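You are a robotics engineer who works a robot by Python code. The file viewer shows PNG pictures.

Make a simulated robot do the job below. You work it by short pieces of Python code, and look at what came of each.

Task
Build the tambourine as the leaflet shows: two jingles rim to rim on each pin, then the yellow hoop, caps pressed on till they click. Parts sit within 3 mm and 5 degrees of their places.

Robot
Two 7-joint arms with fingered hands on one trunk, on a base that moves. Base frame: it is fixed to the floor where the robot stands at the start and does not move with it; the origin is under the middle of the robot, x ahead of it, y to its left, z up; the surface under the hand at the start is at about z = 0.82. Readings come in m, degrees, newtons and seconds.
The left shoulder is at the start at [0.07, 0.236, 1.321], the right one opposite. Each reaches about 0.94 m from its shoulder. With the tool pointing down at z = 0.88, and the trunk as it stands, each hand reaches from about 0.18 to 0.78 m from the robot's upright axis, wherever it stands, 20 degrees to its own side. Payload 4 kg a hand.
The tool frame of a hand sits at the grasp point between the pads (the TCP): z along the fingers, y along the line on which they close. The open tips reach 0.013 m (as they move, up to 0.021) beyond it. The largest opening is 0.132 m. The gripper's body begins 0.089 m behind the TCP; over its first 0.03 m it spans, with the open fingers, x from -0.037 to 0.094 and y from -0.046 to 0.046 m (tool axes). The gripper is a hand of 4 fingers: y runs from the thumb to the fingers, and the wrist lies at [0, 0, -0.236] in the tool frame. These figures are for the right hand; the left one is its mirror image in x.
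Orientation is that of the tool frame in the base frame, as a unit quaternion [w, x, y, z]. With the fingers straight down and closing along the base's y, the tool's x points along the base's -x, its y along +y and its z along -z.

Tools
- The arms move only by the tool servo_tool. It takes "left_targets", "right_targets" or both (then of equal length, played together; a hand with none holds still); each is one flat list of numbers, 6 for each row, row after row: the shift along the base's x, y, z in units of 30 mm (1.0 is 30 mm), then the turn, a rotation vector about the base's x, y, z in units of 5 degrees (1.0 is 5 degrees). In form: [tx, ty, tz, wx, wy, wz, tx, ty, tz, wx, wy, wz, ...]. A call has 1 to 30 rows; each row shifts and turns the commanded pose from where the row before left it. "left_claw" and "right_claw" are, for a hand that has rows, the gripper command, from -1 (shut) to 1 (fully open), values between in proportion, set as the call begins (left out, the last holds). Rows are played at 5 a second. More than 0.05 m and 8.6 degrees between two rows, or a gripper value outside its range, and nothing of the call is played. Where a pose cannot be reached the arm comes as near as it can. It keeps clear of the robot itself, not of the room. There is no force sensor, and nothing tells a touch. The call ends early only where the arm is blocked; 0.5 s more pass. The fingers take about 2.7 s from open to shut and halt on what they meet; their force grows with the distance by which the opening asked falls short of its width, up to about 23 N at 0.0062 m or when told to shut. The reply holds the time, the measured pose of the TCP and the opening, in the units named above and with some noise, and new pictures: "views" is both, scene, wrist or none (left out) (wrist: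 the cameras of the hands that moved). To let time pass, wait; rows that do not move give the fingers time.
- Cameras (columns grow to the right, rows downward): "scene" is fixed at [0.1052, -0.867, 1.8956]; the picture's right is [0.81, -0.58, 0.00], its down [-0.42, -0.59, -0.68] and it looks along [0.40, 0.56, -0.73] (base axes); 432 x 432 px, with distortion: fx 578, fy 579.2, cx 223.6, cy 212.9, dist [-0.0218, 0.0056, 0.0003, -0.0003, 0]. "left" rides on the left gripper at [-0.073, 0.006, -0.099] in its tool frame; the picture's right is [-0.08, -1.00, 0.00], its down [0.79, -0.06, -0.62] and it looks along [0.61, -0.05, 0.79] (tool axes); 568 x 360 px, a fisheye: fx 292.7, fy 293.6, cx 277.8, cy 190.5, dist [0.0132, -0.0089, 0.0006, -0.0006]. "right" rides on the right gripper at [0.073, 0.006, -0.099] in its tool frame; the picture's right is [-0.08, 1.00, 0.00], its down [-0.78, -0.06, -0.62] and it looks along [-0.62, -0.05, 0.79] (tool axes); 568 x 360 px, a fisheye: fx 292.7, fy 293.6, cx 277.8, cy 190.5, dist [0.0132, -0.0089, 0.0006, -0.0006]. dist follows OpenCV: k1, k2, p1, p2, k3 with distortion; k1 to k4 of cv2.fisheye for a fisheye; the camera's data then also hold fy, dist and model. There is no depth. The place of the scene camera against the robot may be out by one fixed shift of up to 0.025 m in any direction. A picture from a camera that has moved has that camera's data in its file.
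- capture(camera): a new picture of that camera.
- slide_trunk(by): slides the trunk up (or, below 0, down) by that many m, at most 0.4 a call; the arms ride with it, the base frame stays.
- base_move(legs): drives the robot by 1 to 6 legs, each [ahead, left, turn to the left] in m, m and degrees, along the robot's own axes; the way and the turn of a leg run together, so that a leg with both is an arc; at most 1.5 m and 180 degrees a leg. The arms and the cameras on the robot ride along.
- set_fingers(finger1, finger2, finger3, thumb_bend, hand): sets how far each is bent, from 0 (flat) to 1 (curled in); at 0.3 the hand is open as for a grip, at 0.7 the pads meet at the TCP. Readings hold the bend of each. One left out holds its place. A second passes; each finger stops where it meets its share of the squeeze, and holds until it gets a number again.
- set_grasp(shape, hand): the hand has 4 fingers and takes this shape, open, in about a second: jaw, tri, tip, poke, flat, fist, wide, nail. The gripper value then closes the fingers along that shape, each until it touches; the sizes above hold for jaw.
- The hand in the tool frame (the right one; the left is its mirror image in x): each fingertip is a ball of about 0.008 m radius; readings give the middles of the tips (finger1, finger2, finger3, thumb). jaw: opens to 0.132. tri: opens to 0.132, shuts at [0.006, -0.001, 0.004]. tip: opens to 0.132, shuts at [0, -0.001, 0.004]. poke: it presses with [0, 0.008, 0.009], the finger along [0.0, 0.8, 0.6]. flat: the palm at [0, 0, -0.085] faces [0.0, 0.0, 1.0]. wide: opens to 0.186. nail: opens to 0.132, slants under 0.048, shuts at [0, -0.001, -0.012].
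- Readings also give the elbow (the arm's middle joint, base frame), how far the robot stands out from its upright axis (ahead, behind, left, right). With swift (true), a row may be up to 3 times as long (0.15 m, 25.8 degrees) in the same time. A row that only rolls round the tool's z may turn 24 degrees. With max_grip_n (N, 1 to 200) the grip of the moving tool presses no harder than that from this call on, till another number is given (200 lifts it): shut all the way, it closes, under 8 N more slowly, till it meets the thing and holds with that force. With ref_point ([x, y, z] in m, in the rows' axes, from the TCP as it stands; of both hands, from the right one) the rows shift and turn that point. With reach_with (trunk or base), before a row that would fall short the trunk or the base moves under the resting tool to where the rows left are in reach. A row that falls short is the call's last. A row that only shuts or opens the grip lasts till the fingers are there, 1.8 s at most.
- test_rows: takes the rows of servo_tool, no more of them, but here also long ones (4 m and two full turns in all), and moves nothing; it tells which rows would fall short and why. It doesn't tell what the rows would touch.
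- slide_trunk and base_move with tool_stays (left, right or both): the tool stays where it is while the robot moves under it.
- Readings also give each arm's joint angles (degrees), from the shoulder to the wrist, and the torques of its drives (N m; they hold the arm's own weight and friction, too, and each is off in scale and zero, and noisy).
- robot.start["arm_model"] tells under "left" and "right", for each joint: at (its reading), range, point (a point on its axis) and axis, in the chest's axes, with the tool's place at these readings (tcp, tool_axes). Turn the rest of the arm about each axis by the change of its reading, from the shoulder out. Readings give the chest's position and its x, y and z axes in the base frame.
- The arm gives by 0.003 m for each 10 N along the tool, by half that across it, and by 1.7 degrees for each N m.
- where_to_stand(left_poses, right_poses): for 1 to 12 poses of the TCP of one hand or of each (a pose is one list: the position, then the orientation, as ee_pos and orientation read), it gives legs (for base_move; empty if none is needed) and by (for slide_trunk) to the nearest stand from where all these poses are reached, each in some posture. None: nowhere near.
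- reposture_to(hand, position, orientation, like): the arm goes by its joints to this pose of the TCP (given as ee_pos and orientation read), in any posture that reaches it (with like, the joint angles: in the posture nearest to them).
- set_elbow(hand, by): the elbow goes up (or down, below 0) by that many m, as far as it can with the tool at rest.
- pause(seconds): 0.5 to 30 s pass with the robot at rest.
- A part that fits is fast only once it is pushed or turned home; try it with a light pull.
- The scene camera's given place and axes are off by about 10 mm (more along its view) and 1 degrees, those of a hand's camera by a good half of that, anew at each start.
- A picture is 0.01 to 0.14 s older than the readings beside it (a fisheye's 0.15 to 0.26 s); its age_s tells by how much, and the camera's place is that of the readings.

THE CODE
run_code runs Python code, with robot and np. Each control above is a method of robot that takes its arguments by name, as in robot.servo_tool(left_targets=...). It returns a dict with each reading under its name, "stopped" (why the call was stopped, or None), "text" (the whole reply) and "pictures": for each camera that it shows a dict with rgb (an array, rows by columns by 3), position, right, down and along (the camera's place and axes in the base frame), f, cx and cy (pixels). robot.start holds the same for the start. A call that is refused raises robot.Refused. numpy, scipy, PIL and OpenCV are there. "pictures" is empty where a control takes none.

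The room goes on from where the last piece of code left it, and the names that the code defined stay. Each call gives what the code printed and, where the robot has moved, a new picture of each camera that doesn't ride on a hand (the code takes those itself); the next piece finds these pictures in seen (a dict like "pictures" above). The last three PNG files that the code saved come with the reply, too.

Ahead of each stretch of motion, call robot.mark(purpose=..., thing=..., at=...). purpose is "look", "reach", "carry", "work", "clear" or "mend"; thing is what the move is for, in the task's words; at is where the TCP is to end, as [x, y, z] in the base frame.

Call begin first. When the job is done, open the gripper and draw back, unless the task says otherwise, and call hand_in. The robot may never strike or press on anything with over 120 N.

Request:
begin()

```text
The code runs in /workdir/runs/start0.
t: 0.0
left_ee_pos: [0.5943, 0.0452, 1.0613]
left_orientation: [0.0, 0.0, 1.0, 0.0]
left_finger_gap: 0.1319
left_shape: jaw
left_bend: [0.3, 0.3, 0.3, 0.3]
left_fingertips: [[-0.0236, 0.0742, 0.0055], [0.0, 0.0748, 0.0045], [0.0231, 0.0737, 0.0055], [-0.0007, -0.0758, 0.0036]]
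left_joint angles: [110.9, 8.4, -115.4, 77.1, -72.8, 24.9, -112.1]
left_joint torques: [23.27, 0.51, 6.17, -6.24, -0.25, -0.07, -0.09]
left_elbow: [0.4001, 0.26, 1.4296]
right_ee_pos: [0.3868, -0.4092, 1.1235]
right_orientation: [0.0, 0.0, 1.0, 0.001]
right_finger_gap: 0.132
right_shape: jaw
right_bend: [0.3, 0.3, 0.3, 0.3]
right_fingertips: [[0.0235, 0.0731, 0.0055], [-0.0003, 0.0746, 0.0051], [-0.0232, 0.0734, 0.0054], [0.0005, -0.0749, 0.004]]
right_joint angles: [-8.1, 121.0, 11.2, 126.7, -71.7, 25.1, 46.1]
right_joint torques: [8.21, 13.16, 7.13, -3.78, -0.09, -0.06, 0.06]
right_elbow: [0.1253, -0.5312, 1.495]
trunk travel left (down, up): [-0.8, 0.14]
robot x, y, heading: [-0.0003, 0.0007, 0.1]
stands out: [0.694, 0.288, 0.335, 0.617]
chest position: [0.0039, -0.0021, 1.3205]
chest axes: [[1.0, 0.0, -0.0033], [0.0, 1.0, 0.0015], [0.0033, -0.0015, 1.0]]
at 0 s; pictures: scene
```

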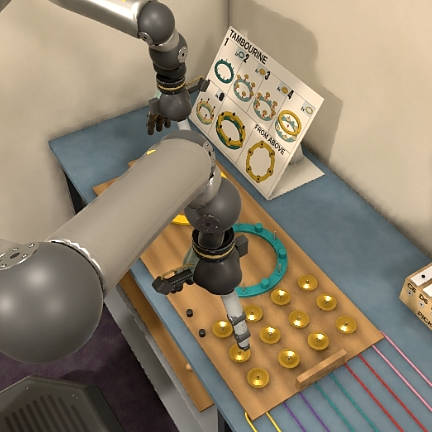

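```python
import numpy as np, cv2, pickle
from PIL import Image
print(robot.start.keys())
print(robot.start['arm_model'])
P={}
for c in ['scene','left','right']:
    r=robot.capture(camera=c)
    p=r['pictures'][c]
    P[c]=p
    print(c,{k:v for k,v in p.items() if k!='rgb'})
    s=3 if c=='scene' else 2
    Image.fromarray(p['rgb']).resize((p['rgb'].shape[1]*s,p['rgb'].shape[0]*s),Image.LANCZOS).save(f'{c}.png')
print(r['text'])
```

```text
dict_keys(['stopped', 'text', 't', 'left_ee_pos', 'left_orientation', 'left_finger_gap', 'left_shape', 'left_bend', 'left_fingertips', 'left_joint angles', 'left_joint torques', 'left_elbow', 'right_ee_pos', 'right_orientation', 'right_finger_gap', 'right_shape', 'right_bend', 'right_fingertips', 'right_joint angles', 'right_joint torques', 'right_elbow', 'trunk travel left (down, up)', 'robot x, y, heading', 'stands out', 'chest position', 'chest axes', 'pictures', 'arm_model'])
{'left': {'at': [110.88, 8.35, -115.43, 77.1, -72.79, 24.91, -112.09], 'range': [[-66.0, 170.0], [-23.0, 147.0], [-147.0, 147.0], [2.0, 144.0], [-84.0, 84.0], [-115.0, 115.0], [-172.0, 172.0]], 'point': [[0.0656, 0.1642, 0.0003], [0.0656, 0.2374, 0.0002], [0.1618, 0.2526, 0.0372], [0.395, 0.26, 0.1126], [0.5547, 0.0357, 0.052], [0.5857, 0.048, -0.0191], [0.586, 0.0479, -0.0741]], 'axis': [[0.0, -1.0, 0.0015], [-0.3594, 0.0014, 0.9332], [-0.9233, -0.1458, -0.3554], [0.2664, 0.4235, -0.8658], [-0.8381, -0.3418, -0.4251], [-0.3758, 0.9267, -0.004], [-0.0055, 0.0021, 1.0]], 'slides': [False, False, False, False, False, False, False], 'tcp': [0.587, 0.0475, -0.2554], 'tool_axes': [[-1.0, 0.0002, -0.0055], [0.0002, 1.0, -0.0021], [0.0055, -0.0021, -1.0]]}, 'right': {'at': [-8.08, 121.03, 11.19, 126.68, -71.67, 25.05, 46.14], 'range': [[-66.0, 170.0], [-23.0, 147.0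], [-147.0, 147.0], [2.0, 144.0], [-84.0, 84.0], [-115.0, 115.0], [-172.0, 172.0]], 'point': [[0.0656, -0.1603, 0.0007], [0.0656, -0.2336, 0.0008], [0.073, -0.3228, 0.0542], [0.1214, -0.5278, 0.1796], [0.3535, -0.3817, 0.1141], [0.3778, -0.4049, 0.0432], [0.3781, -0.405, -0.0118]], 'axis': [[0.0, -1.0, 0.0015], [-0.9905, 0.0002, 0.1373], [0.0708, -0.8561, 0.5119], [-0.0768, 0.507, 0.8585], [0.6509, -0.6268, 0.4284], [0.6928, 0.7211, 0.0024], [0.0056, -0.0021, -1.0]], 'slides': [False, False, False, False, False, False, False], 'tcp': [0.3791, -0.4054, -0.1932], 'tool_axes': [[-1.0, -0.0001, -0.0056], [-0.0001, 1.0, -0.0021], [0.0056, -0.0021, -1.0]]}}
scene {'position': array([ 0.1052, -0.867 ,  1.8956]), 'right': array([ 0.8141, -0.5807,  0.    ]), 'down': array([-0.4244, -0.595 , -0.6826]), 'along': array([ 0.3963,  0.5557, -0.7308]), 'f': 578.0, 'cx': 223.6, 'cy': 212.9, 'fy': 579.2, 'dist': array([-0.0218,  0.0056,  0.0003, -0.0003,  0.    ]), 'model': 'radial', 'age_s': 0.022}
left {'position': array([0.6672, 0.0507, 1.1614]), 'right': array([ 0.0789, -0.9969, -0.001 ]), 'down': array([-0.7843, -0.0626,  0.6173]), 'along': array([-0.6154, -0.0479, -0.7868]), 'f': 292.7, 'cx': 277.8, 'cy': 190.5, 'fy': 293.6, 'dist': array([ 0.0132, -0.0089,  0.0006, -0.0006]), 'model': 'fisheye', 'age_s': 0.197}
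right {'position': array([ 0.3143, -0.403 ,  1.2221]), 'right': array([0.0789, 0.9969, 0.0013]), 'down': array([ 0.786 , -0.063 ,  0.6149]), 'along': array([ 0.6131, -0.0475, -0.7886]), 'f': 292.7, 'cx': 277.8, 'cy': 190.5, 'fy': 293.6, 'dist': array([ 0.0132, -0.0089,  0.0006, -0.0006]), 'model': 'fisheye', 'age_s': 0.175}
taken
at 0 s; pictures: scene.png, left.png, right.png
```

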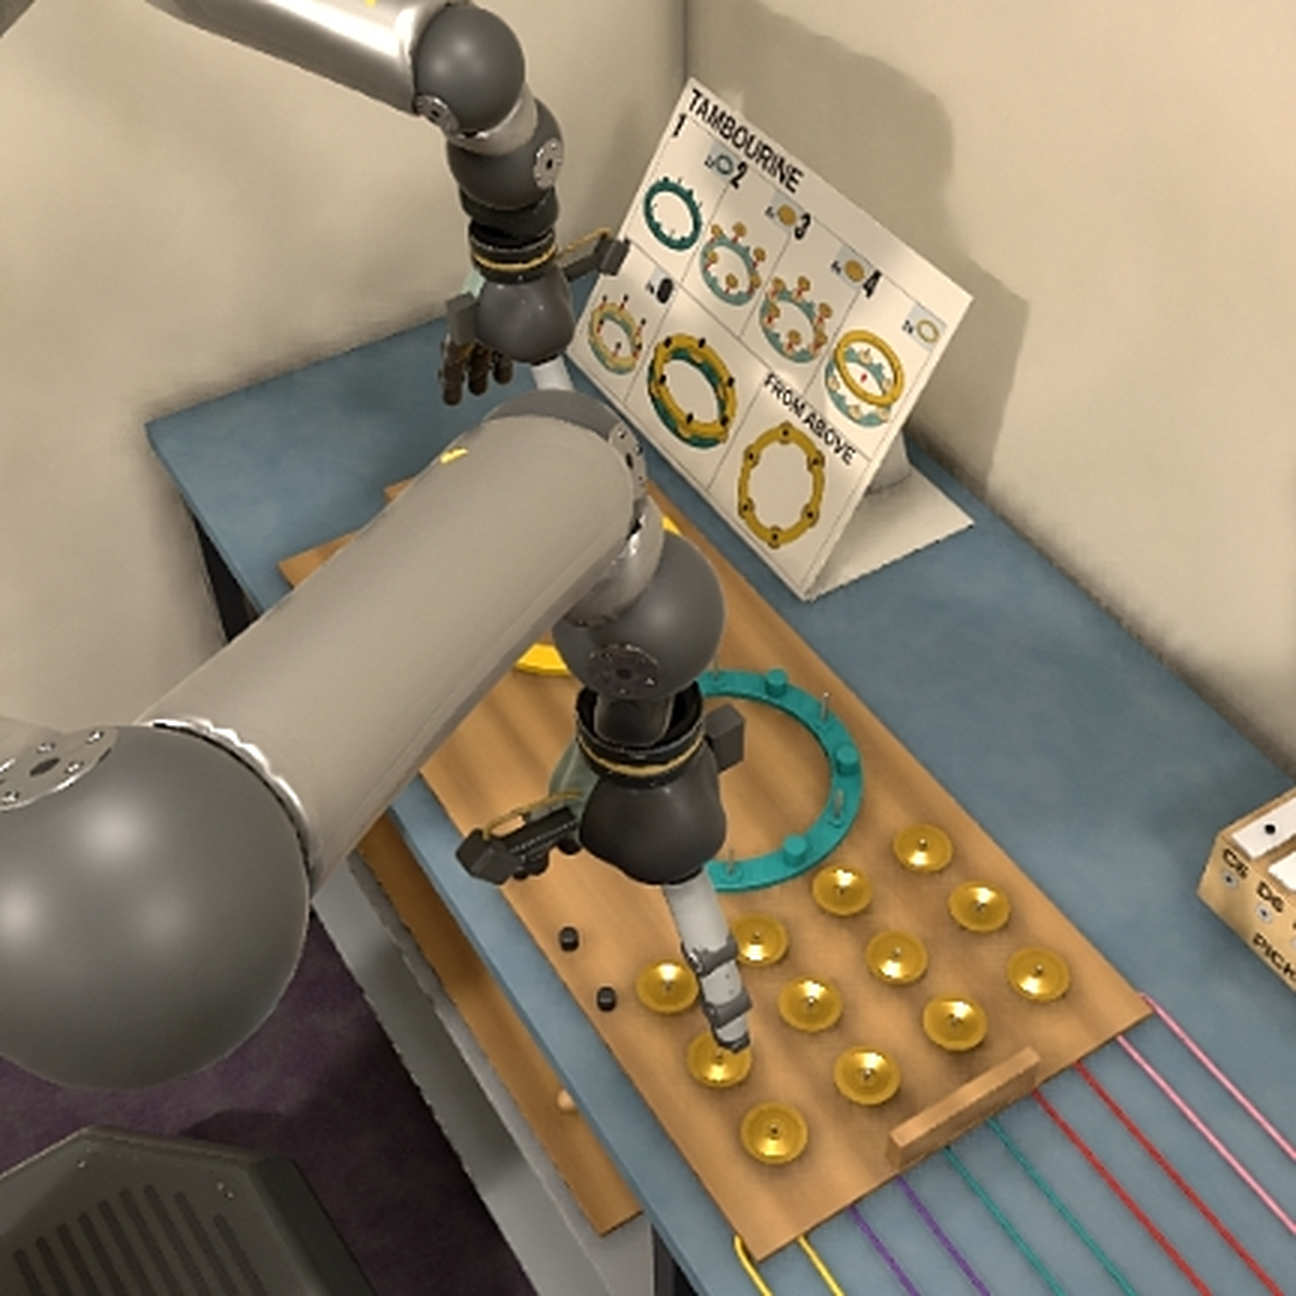

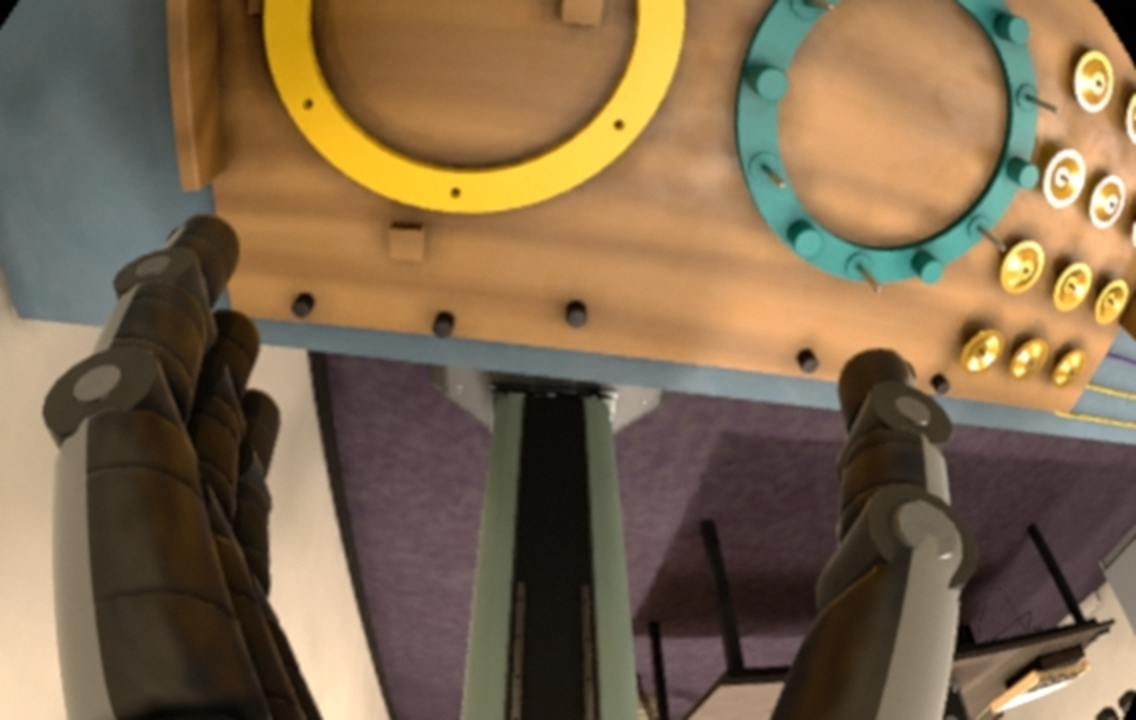

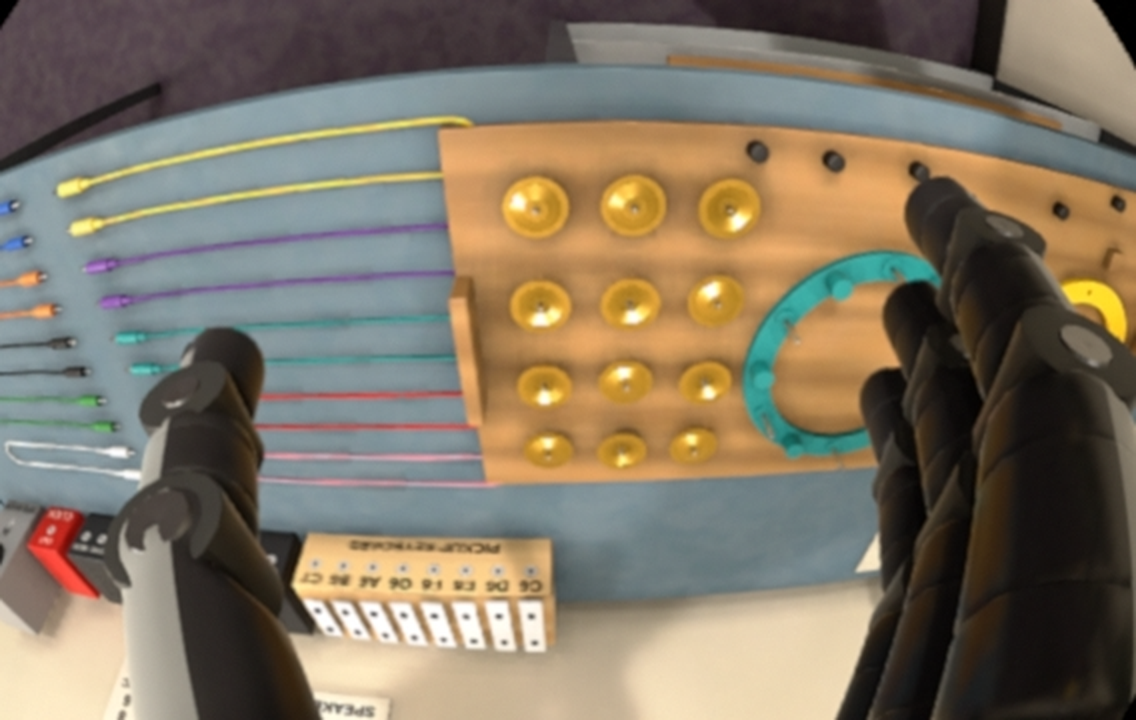

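```python
def crop(p,x0,y0,x1,y1,s,name):
    a=p['rgb'] if isinstance(p,dict) else p
    im=Image.fromarray(a).crop((x0,y0,x1,y1)).resize((int((x1-x0)*s),int((y1-y0)*s)),Image.BICUBIC)
    im.save(name); return im
def avg(c,n=6):
    ps=[robot.capture(camera=c)['pictures'][c] for i in range(n)]
    p=dict(ps[-1]); p['rgb']=np.mean([q['rgb'] for q in ps],0).round().astype(np.uint8); return p
S0=avg('scene');L0=avg('left');R0=avg('right')
crop(S0,180,20,330,205,7,'a.png')
crop(S0,170,205,390,410,6,'b.png')
crop(L0,360,0,568,210,6,'c.png')
```

```text
at 0 s; pictures: a.png, b.png, c.png
```

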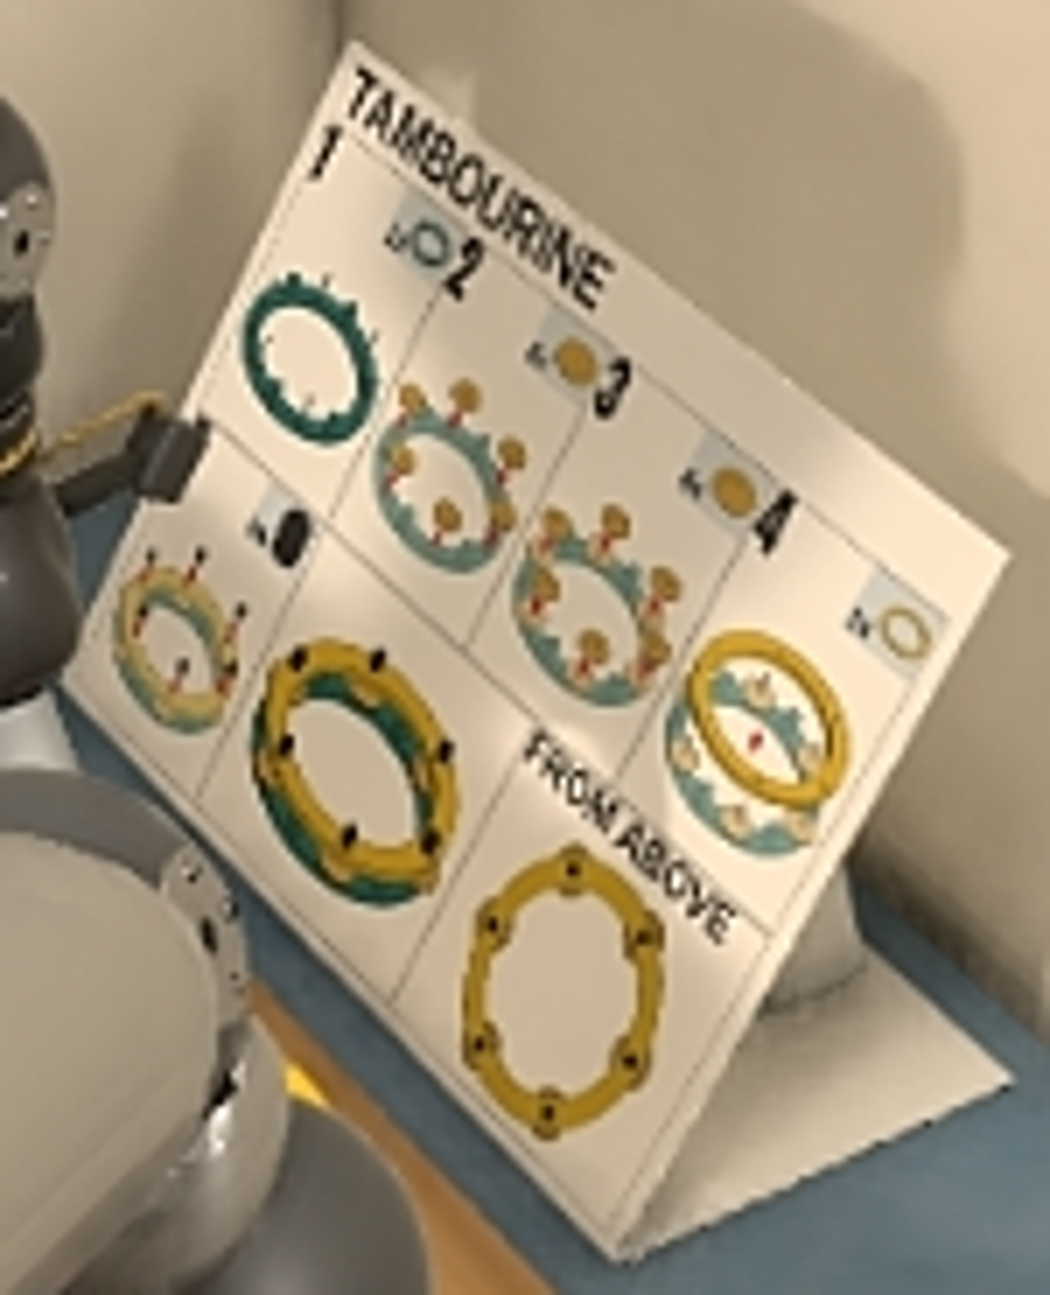

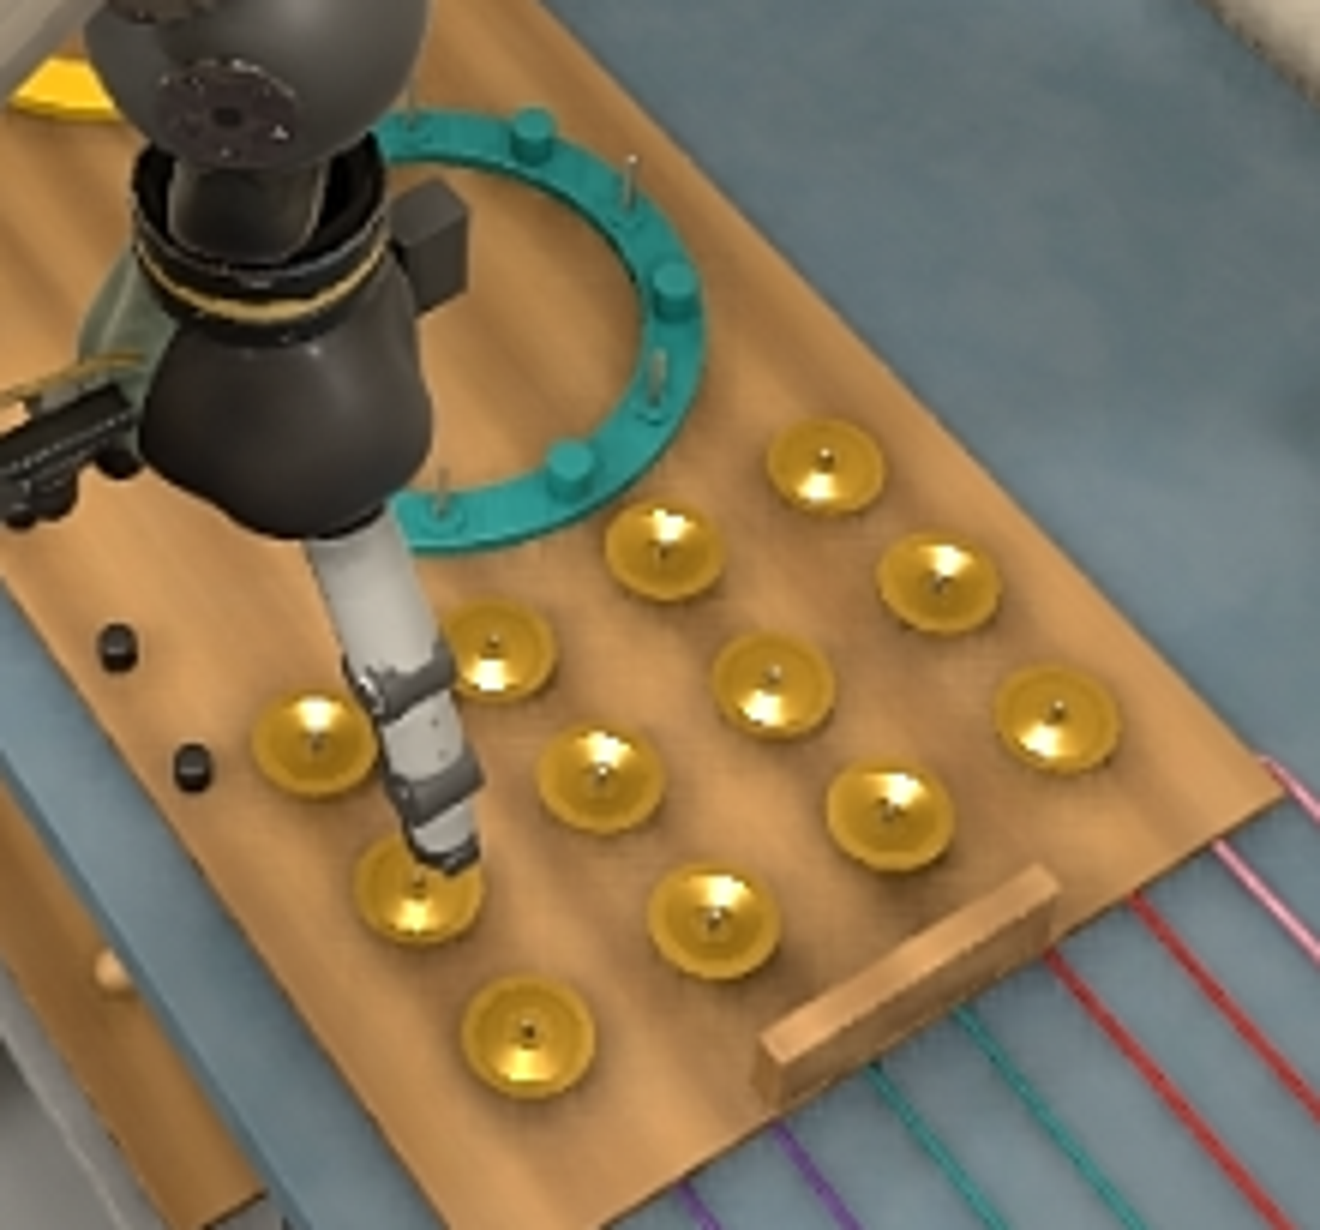

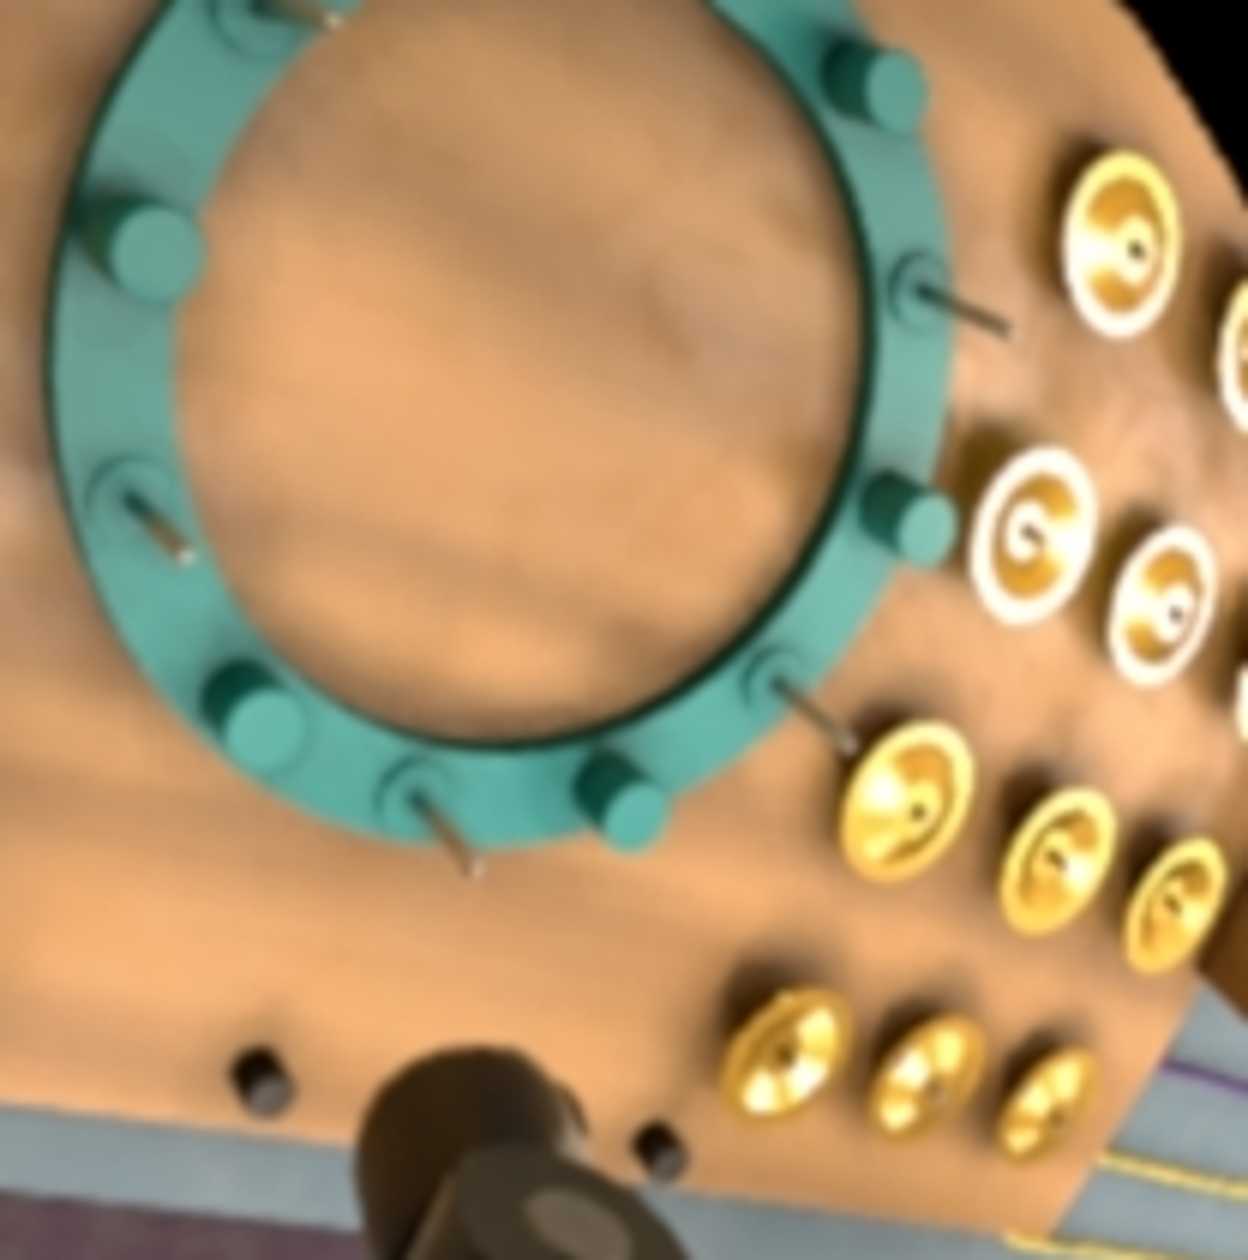

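```python
from scipy.spatial.transform import Rotation as Rot
from scipy.optimize import least_squares
def camR(p):
    M=np.array([p['right'],p['down'],p['along']],float)
    u,s,vt=np.linalg.svd(M); return u@vt
def proj(p,X):
    X=np.atleast_2d(np.array(X,float)); c=(X-p['position'])@camR(p).T
    d=p['dist']
    if p['model']=='fisheye':
        r=np.hypot(c[:,0],c[:,1]); th=np.arctan2(r,c[:,2])
        td=th*(1+d[0]*th**2+d[1]*th**4+d[2]*th**6+d[3]*th**8)
        x=c[:,0]/np.maximum(r,1e-12)*td; y=c[:,1]/np.maximum(r,1e-12)*td
    else:
        a=c[:,0]/c[:,2]; b=c[:,1]/c[:,2]; r2=a*a+b*b
        k=1+d[0]*r2+d[1]*r2**2+d[4]*r2**3
        x=a*k+2*d[2]*a*b+d[3]*(r2+2*a*a); y=b*k+d[2]*(r2+2*b*b)+2*d[3]*a*b
    return np.c_[p['f']*x+p['cx'],p['fy']*y+p['cy']]
def rays(p,uv):
    uv=np.atleast_2d(np.array(uv,float)); d=p['dist']
    x=(uv[:,0]-p['cx'])/p['f']; y=(uv[:,1]-p['cy'])/p['fy']
    if p['model']=='fisheye':
        td=np.hypot(x,y); th=td.copy()
        for i in range(20): th=td/(1+d[0]*th**2+d[1]*th**4+d[2]*th**6+d[3]*th**8)
        s=np.sin(th)/np.maximum(td,1e-12); c=np.c_[x*s,y*s,np.cos(th)]
    else:
        K=np.array([[p['f'],0,p['cx']],[0,p['fy'],p['cy']],[0,0,1]])
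        q=cv2.undistortPoints(uv.reshape(-1,1,2),K,np.array(d)).reshape(-1,2)
        c=np.c_[q,np.ones(len(q))]; c/=np.linalg.norm(c,axis=1)[:,None]
    return c@camR(p)
def onz(p,uv,z):
    r=rays(p,uv); t=(z-p['position'][2])/r[:,2]; return p['position']+r*t[:,None]
def tri(obs):
    A=np.zeros((3,3));b=np.zeros(3)
    for p,uv in obs:
        r=rays(p,uv)[0]; M=np.eye(3)-np.outer(r,r); A+=M; b+=M@p['position']
    X=np.linalg.solve(A,b); return X,[np.round(proj(p,X)[0]-uv,1) for p,uv in obs]
def ortho(p,x0,x1,y0,y1,z,res,name=None):
    # picture: up = +x, left = +y
    xs=np.arange(x1,x0,-res); ys=np.arange(y1,y0,-res)
    X,Y=np.meshgrid(xs,ys,indexing='ij')
    uv=proj(p,np.c_[X.ravel(),Y.ravel(),np.full(X.size,z)]).astype(np.float32)
    im=cv2.remap(p['rgb'],uv[:,0].reshape(X.shape),uv[:,1].reshape(X.shape),cv2.INTER_CUBIC)
    if name: Image.fromarray(im).save(name)
    return im
np.set_printoptions(precision=4,suppress=True,linewidth=160)
crop(R0,210,50,490,250,5,'a.png')
crop(L0,70,0,360,190,5,'b.png')
ims=[ortho(p,0.28,0.72,-0.55,0.28,0.835,0.0008) for p in (S0,L0,R0)]
Image.fromarray(np.vstack(ims)).save('c.png')
```

```text
at 0 s; pictures: a.png, b.png, c.png
```

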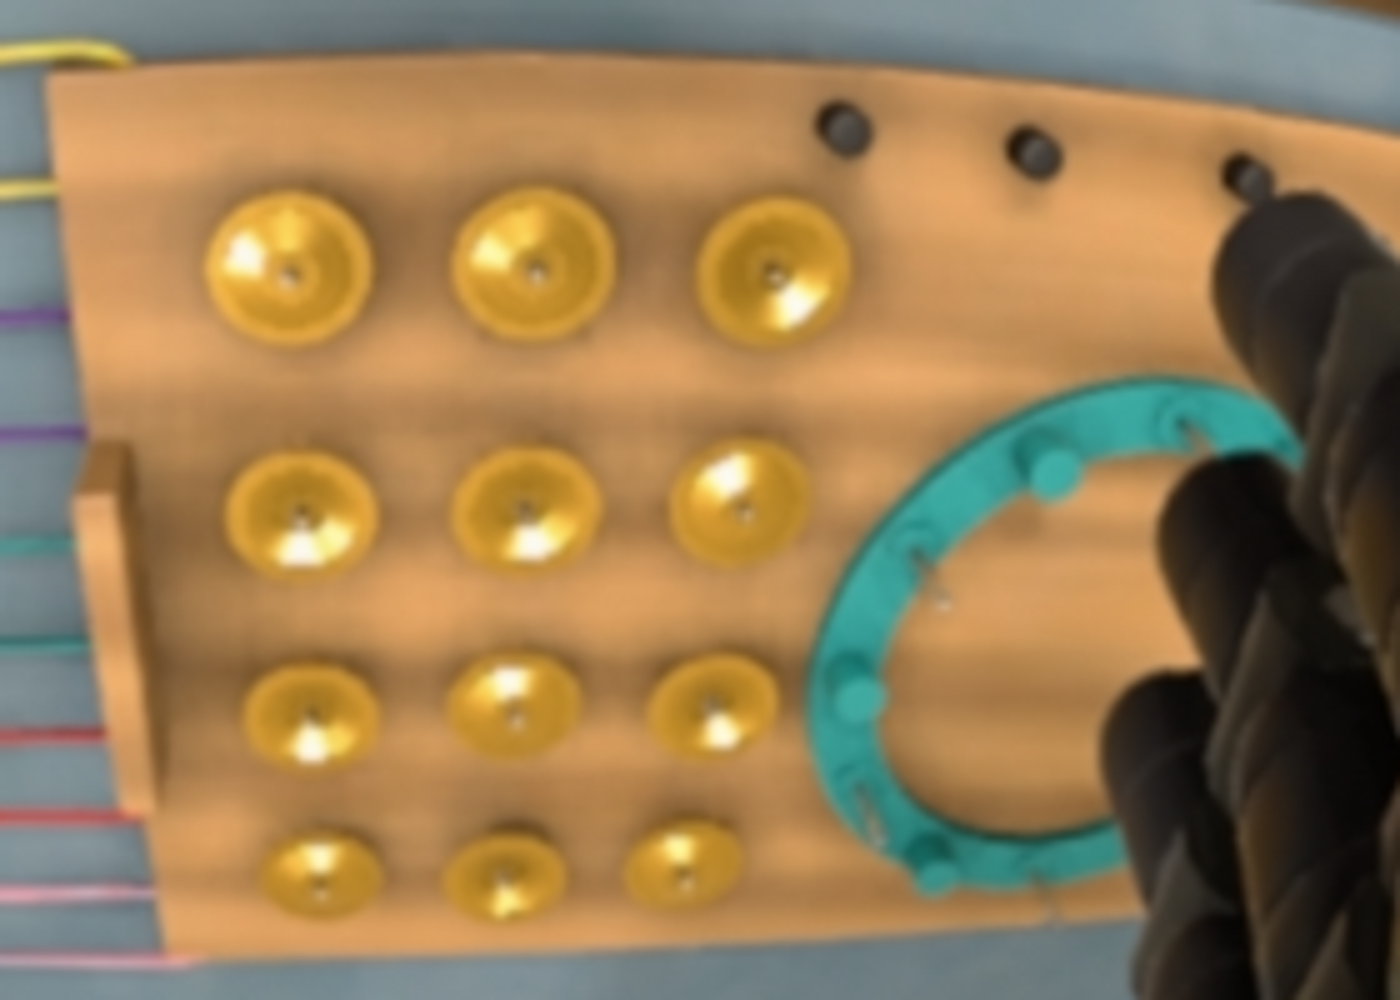

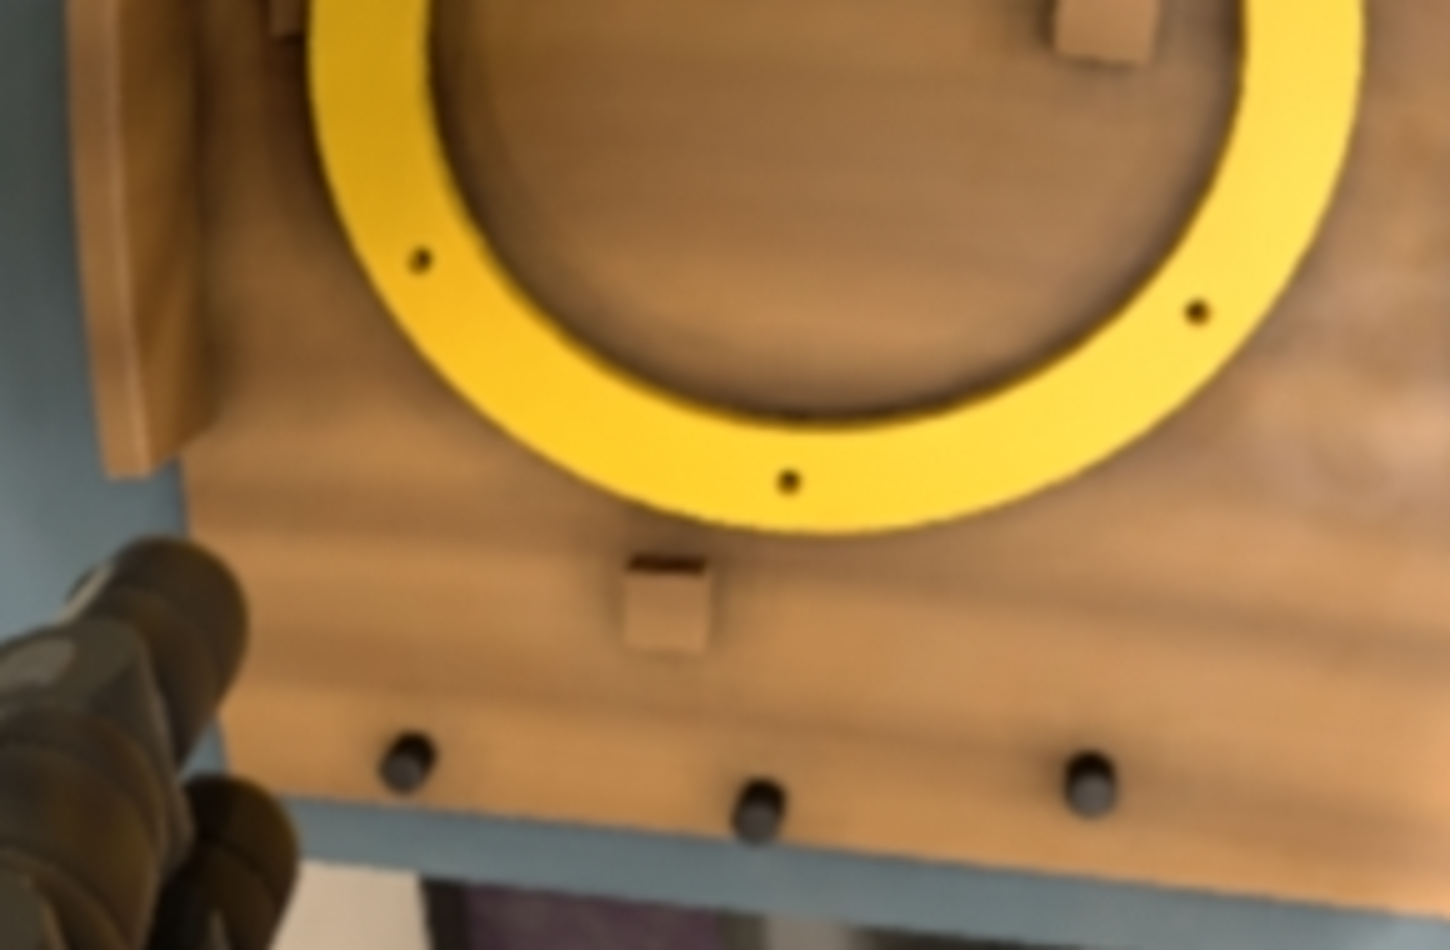

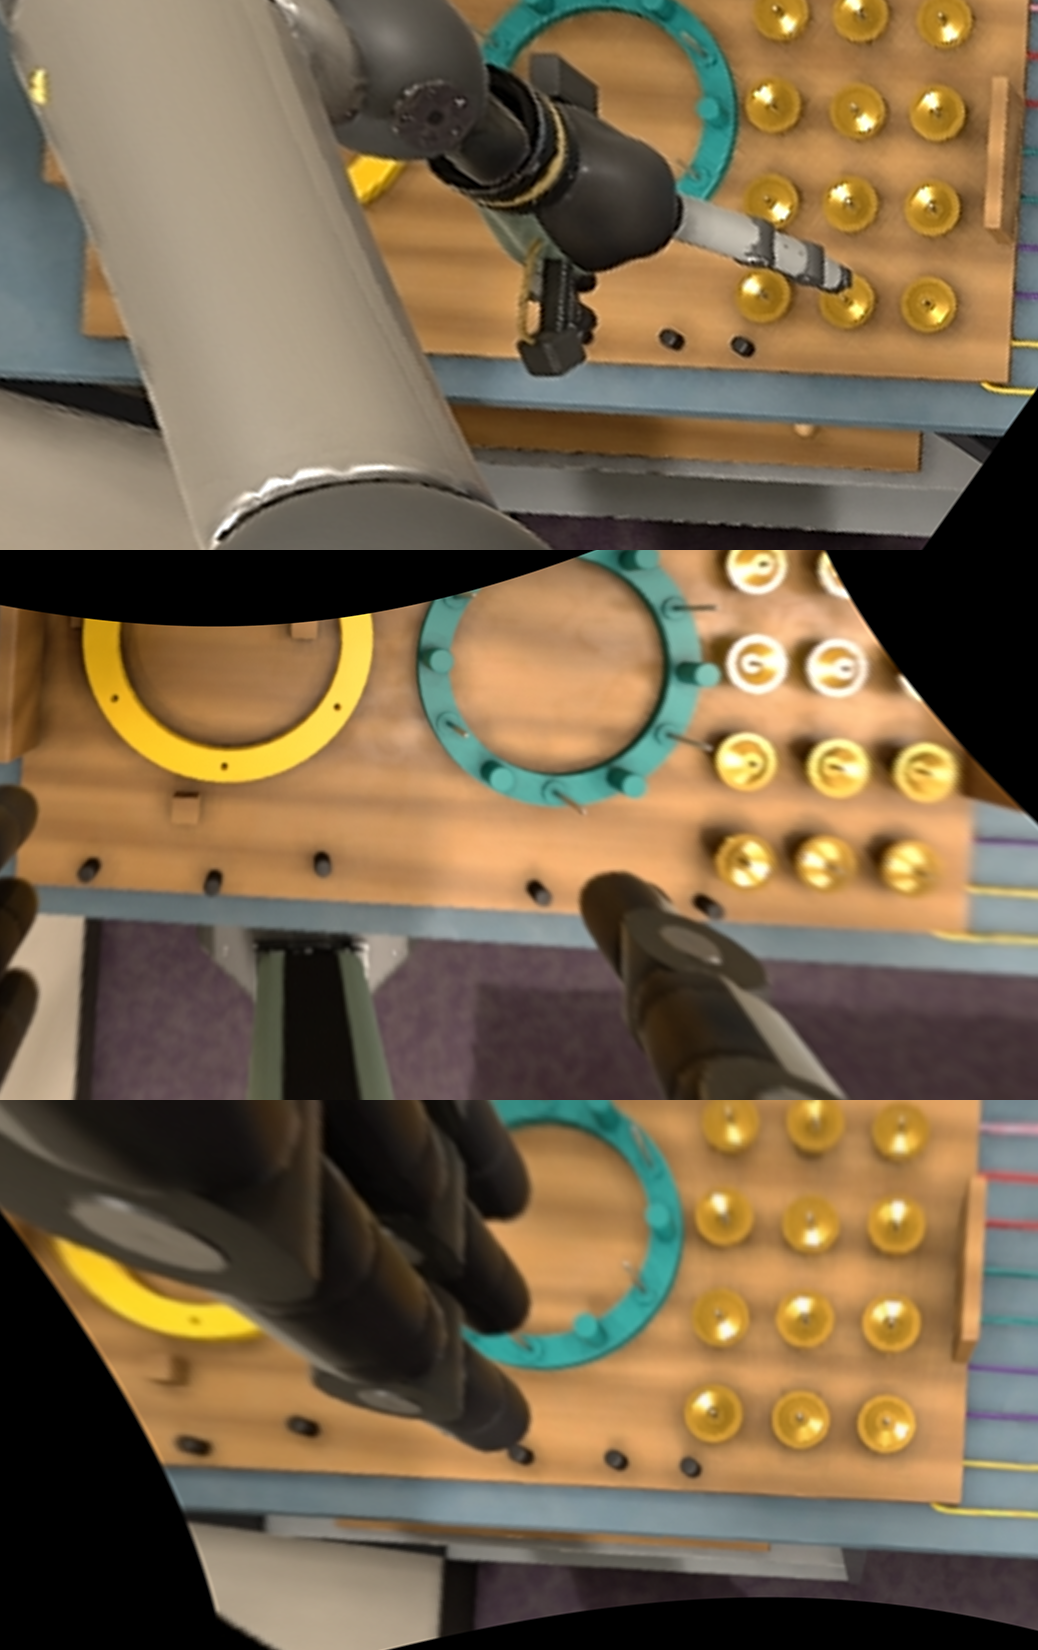

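```python
def S(u,v): return np.array([170+(u+.5)/6-.5,205+(v+.5)/6-.5])
def Lc(u,v): return np.array([360+(u+.5)/6-.5,(v+.5)/6-.5])
def Lb(u,v): return np.array([70+(u+.5)/5-.5,(v+.5)/5-.5])
def Ra(u,v): return np.array([210+(u+.5)/5-.5,50+(v+.5)/5-.5])
F={ # scene,left,right
'A1':(S(315,745),Lc(787,1055),Ra(774,272)),
'A2':(None,Lc(907,802),Ra(741,503)),
'A3':(S(665,551),Lc(1034,536),Ra(714,707)),
'A4':(S(825,466),Lc(1121,245),Ra(685,865)),
'B1':(S(418,890),Lc(927,1076),Ra(534,264)),
'B2':(S(600,778),Lc(1058,861),Ra(527,511)),
'B3':(S(773,685),Lc(1163,606),Ra(514,705)),
'B4':(S(938,583),None,Ra(505,877)),
'C1':(S(527,1036),Lc(1047,1106),Ra(290,268)),
'C2':(S(714,921),Lc(1175,906),Ra(302,514)),
'C3':(S(889,815),None,Ra(312,716)),
'C4':(S(1057,718),None,Ra(323,874)),
'post_r':(S(676,281),Lc(927,528),Ra(860,697)),
'post_nr':(S(573,459),Lc(633,815),Ra(1055,475)),
'post_fr':(S(533,125),Lc(896,90),Ra(937,875)),
'pinb_nr':(S(443,515),Lc(775,685),Ra(912,552)),
'pint_nr':(S(443,465),Lc(850,745),Ra(944,602)),
'pinb_fr':(S(655,402),Lc(922,290),Ra(858,786)),
'pint_fr':(S(660,352),Lc(1008,330),Ra(880,838)),
'pinb_n':(None,Lc(415,798),Ra(1183,425)),
'cap6':(S(192,768),Lc(660,1152),Ra(845,129)),
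'cap5':(S(117,647),None,Ra(1035,153)),
'cap4':(None,Lc(263,1081),Ra(1249,178)),
'cornerNR':(np.array([252.3,420]),Lc(1050,1240),Ra(47,73)),
'cornerFR':(S(1283,795),None,Ra(168,960)),
}
cams=[S0,L0,R0]
for k,v in F.items():
    X,e=tri([(c,uv) for c,uv in zip(cams,v) if uv is not None])
    s=''
    if v[1] is not None: s=tri([(L0,v[1]),(R0,v[2])])
    print(k,X,e,s)
```

```text
A1 [ 0.4754 -0.3106  0.8352] [array([-8.6, -5. ]), array([-0.8, -2.3]), array([-13.7,   4.4])] (array([ 0.4718, -0.2977,  0.8456]), [array([-3.9,  2.5]), array([-3.1,  4.6])])
A2 [ 0.5488 -0.3011  0.8424] [array([-3.9,  2.1]), array([-2.4,  4.1])] (array([ 0.5488, -0.3011,  0.8424]), [array([-3.9,  2.1]), array([-2.4,  4.1])])
A3 [ 0.6317 -0.319   0.8339] [array([-7.3, -4.8]), array([-2.1, -2.8]), array([-11.7,   2.7])] (array([ 0.6255, -0.3044,  0.8463]), [array([-4. ,  1.8]), array([-1.8,  3.9])])
A4 [ 0.71   -0.3225  0.8295] [array([-6.5, -4.9]), array([-2.8, -2.5]), array([-10.6,   1.9])] (array([ 0.702 , -0.3075,  0.8431]), [array([-3.7,  1.5]), array([-1.3,  3.3])])
B1 [ 0.4728 -0.378   0.8299] [array([-8.2, -4.4]), array([-1.3, -2.9]), array([-12.7,   5. ])] (array([ 0.4689, -0.3649,  0.8408]), [array([-3.6,  2. ]), array([-2.8,  4.7])])
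B2 [ 0.5507 -0.382   0.8343] [array([-7.7, -4.4]), array([-1.7, -3.4]), array([-12. ,   3.7])] (array([ 0.5456, -0.3678,  0.8458]), [array([-3.6,  1.6]), array([-2.1,  4.2])])
B3 [ 0.6289 -0.3867  0.8296] [array([-6.9, -4.5]), array([-2.3, -3.3]), array([-11. ,   2.8])] (array([ 0.6224, -0.3716,  0.8419]), [array([-3.5,  1.3]), array([-1.6,  3.8])])
B4 [ 0.7514 -0.3735  0.7742] [array([ 0.1, -4.2]), array([-3.1, -3.3])] 
C1 [ 0.4695 -0.4453  0.8296] [array([-8. , -3.4]), array([-1.2, -3.4]), array([-11.1,   5.3])] (array([ 0.4651, -0.4319,  0.8404]), [array([-3.1,  1.5]), array([-2.4,  4.5])])
C2 [ 0.5477 -0.4502  0.8335] [array([-7.3, -3.8]), array([-1.9, -3.7]), array([-11. ,   4.2])] (array([ 0.5422, -0.4354,  0.8451]), [array([-3.4,  1.2]), array([-2. ,  4.4])])
C3 [ 0.6649 -0.4436  0.7714] [array([ 0.5, -1.8]), array([-1.1, -1.8])] 
C4 [ 0.7444 -0.4483  0.7752] [array([ 0.5, -3.1]), array([-2. , -2.6])] 
post_r [ 0.6446 -0.2593  0.8654] [array([-20.4,  11.5]), array([  7. , -12.6]), array([-4.2, 20. ])] (array([ 0.6182, -0.2568,  0.8557]), [array([-4.7,  2.4]), array([-2.2,  4.1])])
post_nr [ 0.5652 -0.2359  0.8469] [array([-37.9,  -3.5]), array([ 17.5, -16. ]), array([-26.3,  18.2])] (array([ 0.5347, -0.2033,  0.8556]), [array([-4.3,  3. ]), array([-2.8,  3.8])])
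post_fr [ 0.6995 -0.1964  0.8739] [array([5.5, 7.2]), array([-5.4,  5.7]), array([9.1, 7.2])] (array([ 0.7057, -0.2114,  0.8564]), [array([-4.7,  2.5]), array([-1.6,  3.6])])
pinb_nr [ 0.5741 -0.2549  0.8311] [array([-8.2, -4.9]), array([-0.6, -2.4]), array([-12.2,   2.7])] (array([ 0.5692, -0.2417,  0.8424]), [array([-3.9,  2.4]), array([-2.2,  3.6])])
pint_nr [ 0.5735 -0.2547  0.8625] [array([-8.2, -4.9]), array([-1. , -2.2]), array([-12.9,   3.3])] (array([ 0.5689, -0.2414,  0.8727]), [array([-4.6,  2.6]), array([-2.5,  4.2])])
pinb_fr [ 0.6756 -0.2598  0.8296] [array([-7. , -5.1]), array([-2.1, -2. ]), array([-11.2,   1.9])] (array([ 0.6687, -0.2457,  0.8431]), [array([-4.1,  2.1]), array([-1.6,  3.4])])
pint_fr [ 0.6749 -0.2597  0.86  ] [array([-7.3, -4.8]), array([-2.4, -2.1]), array([-11.6,   2.6])] (array([ 0.6681, -0.2456,  0.872 ]), [array([-4.7,  2.2]), array([-1.8,  3.8])])
pinb_n [ 0.5239 -0.1531  0.8437] [array([-4.4,  3.6]), array([-3. ,  3.5])] (array([ 0.5239, -0.1531,  0.8437]), [array([-4.4,  3.6]), array([-3. ,  3.5])])
cap6 [ 0.4353 -0.2896  0.8294] [array([-9.2, -4.9]), array([ 0. , -2.1]), array([-13.5,   4.9])] (array([ 0.4315, -0.2776,  0.8387]), [array([-3.6,  2.7]), array([-3.3,  4.3])])
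cap5 [0.5944 0.0271 0.3448] [array([-3.8,  1.7]), array([-0.9,  3.8])] 
cap4 [ 0.4412 -0.1444  0.8385] [array([-4.1,  4. ]), array([-3.8,  3.6])] (array([ 0.4412, -0.1444,  0.8385]), [array([-4.1,  4. ]), array([-3.8,  3.6])])
cornerNR [ 0.4092 -0.5076  0.82  ] [array([-8.5, -2.7]), array([-1.5, -3.1]), array([-10.7,   7.3])] (array([ 0.4054, -0.4933,  0.8312]), [array([-3.3,  1.6]), array([-2.8,  5.4])])
cornerFR [ 0.7879 -0.5221  0.7794] [array([ 0.6, -3.5]), array([-2.1, -2.8])]
at 0 s; pictures: none, as the robot has not moved
```

```python
ps=[robot.capture(camera='right') for i in range(8)]
print(ps[0].keys())
for r in ps:
    p=r['pictures']['right']; print(p['position'],p['along'],p['right'],p['rgb'].astype(float).mean())
print(np.std([r['pictures']['right']['rgb'].astype(float) for r in ps],0).mean())
def q2R(q): return Rot.from_quat([q[1],q[2],q[3],q[0]]).as_matrix()
st=robot.start
def ballpts(p,C,r,n=40):
    d=C-p['position']; D=np.linalg.norm(d); d=d/D
    a=np.cross(d,[0.3,0.5,0.8]);a/=np.linalg.norm(a);b=np.cross(d,a)
    t=np.linspace(0,2*np.pi,n,endpoint=False)
    rr=r*np.sqrt(1-(r/D)**2); c=C-d*r*r/D
    return c+rr*(np.outer(np.cos(t),a)+np.outer(np.sin(t),b))
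def overlay(p,curves,name,s=3,box=None,gamma=1.0,cols=None):
    a=p['rgb']; 
    if gamma!=1: a=(255*(a/255.)**gamma).astype(np.uint8)
    if box is None: box=(0,0,a.shape[1],a.shape[0])
    x0,y0,x1,y1=[int(b) for b in box]
    im=np.array(Image.fromarray(a).crop((x0,y0,x1,y1)).resize(((x1-x0)*s,(y1-y0)*s),Image.BICUBIC))
    for i,uv in enumerate(curves):
        col=(255,0,0) if cols is None else cols[i]
        for u,v in np.atleast_2d(uv):
            if np.isfinite(u) and abs(u)<5000 and abs(v)<5000:
                cv2.circle(im,(int(round(((u-x0+.5)*s-.5)*16)),int(round(((v-y0+.5)*s-.5)*16))),16,col,-1,cv2.LINE_AA,4)
    if name: Image.fromarray(im).save(name)
    return im
for h,p,n in (('right',R0,'a.png'),('left',L0,'b.png')):
    Rm=q2R(st[h+'_orientation']); t=np.array(st[h+'_ee_pos'])
    print(h,(p['position']-t)@Rm, camR(p)@Rm)
    cs=[proj(p,ballpts(p,t+Rm@np.array(f),0.008)) for f in st[h+'_fingertips']]
    overlay(p,cs,n,s=3,gamma=0.6)
```

```text
dict_keys(['stopped', 'text', 'taken', 'pictures'])
[ 0.3143 -0.403   1.2221] [ 0.6131 -0.0475 -0.7886] [0.0789 0.9969 0.0013] 107.11804740479917
[ 0.3143 -0.403   1.2221] [ 0.6131 -0.0475 -0.7886] [0.0789 0.9969 0.0013] 116.00603645018258
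[ 0.3143 -0.403   1.2221] [ 0.6131 -0.0475 -0.7886] [0.0789 0.9969 0.0013] 117.1927702790819
[ 0.3143 -0.403   1.2221] [ 0.6131 -0.0475 -0.7886] [0.0789 0.9969 0.0013] 121.27500652060512
[ 0.3143 -0.403   1.2221] [ 0.6131 -0.0475 -0.7886] [0.0789 0.9969 0.0013] 110.45014345331246
[ 0.3143 -0.403   1.2221] [ 0.6131 -0.0475 -0.7886] [0.0789 0.9969 0.0013] 102.34952399582681
[ 0.3143 -0.403   1.2221] [ 0.6131 -0.0475 -0.7886] [0.0789 0.9969 0.0013] 111.55607068335942
[ 0.3143 -0.403   1.2221] [ 0.6131 -0.0475 -0.7886] [0.0789 0.9969 0.0013] 116.77389638758477
5.820863605582998
right [ 0.0725  0.0064 -0.0986] [[-0.0789  0.9969  0.0007]
 [-0.7861 -0.0618 -0.6151]
 [-0.6131 -0.0491  0.7885]]
left [-0.0729  0.0055 -0.1001] [[-0.0789 -0.9969  0.001 ]
 [ 0.7843 -0.0626 -0.6173]
 [ 0.6154 -0.0479  0.7868]]
at 0 s; pictures: a.png, b.png
```

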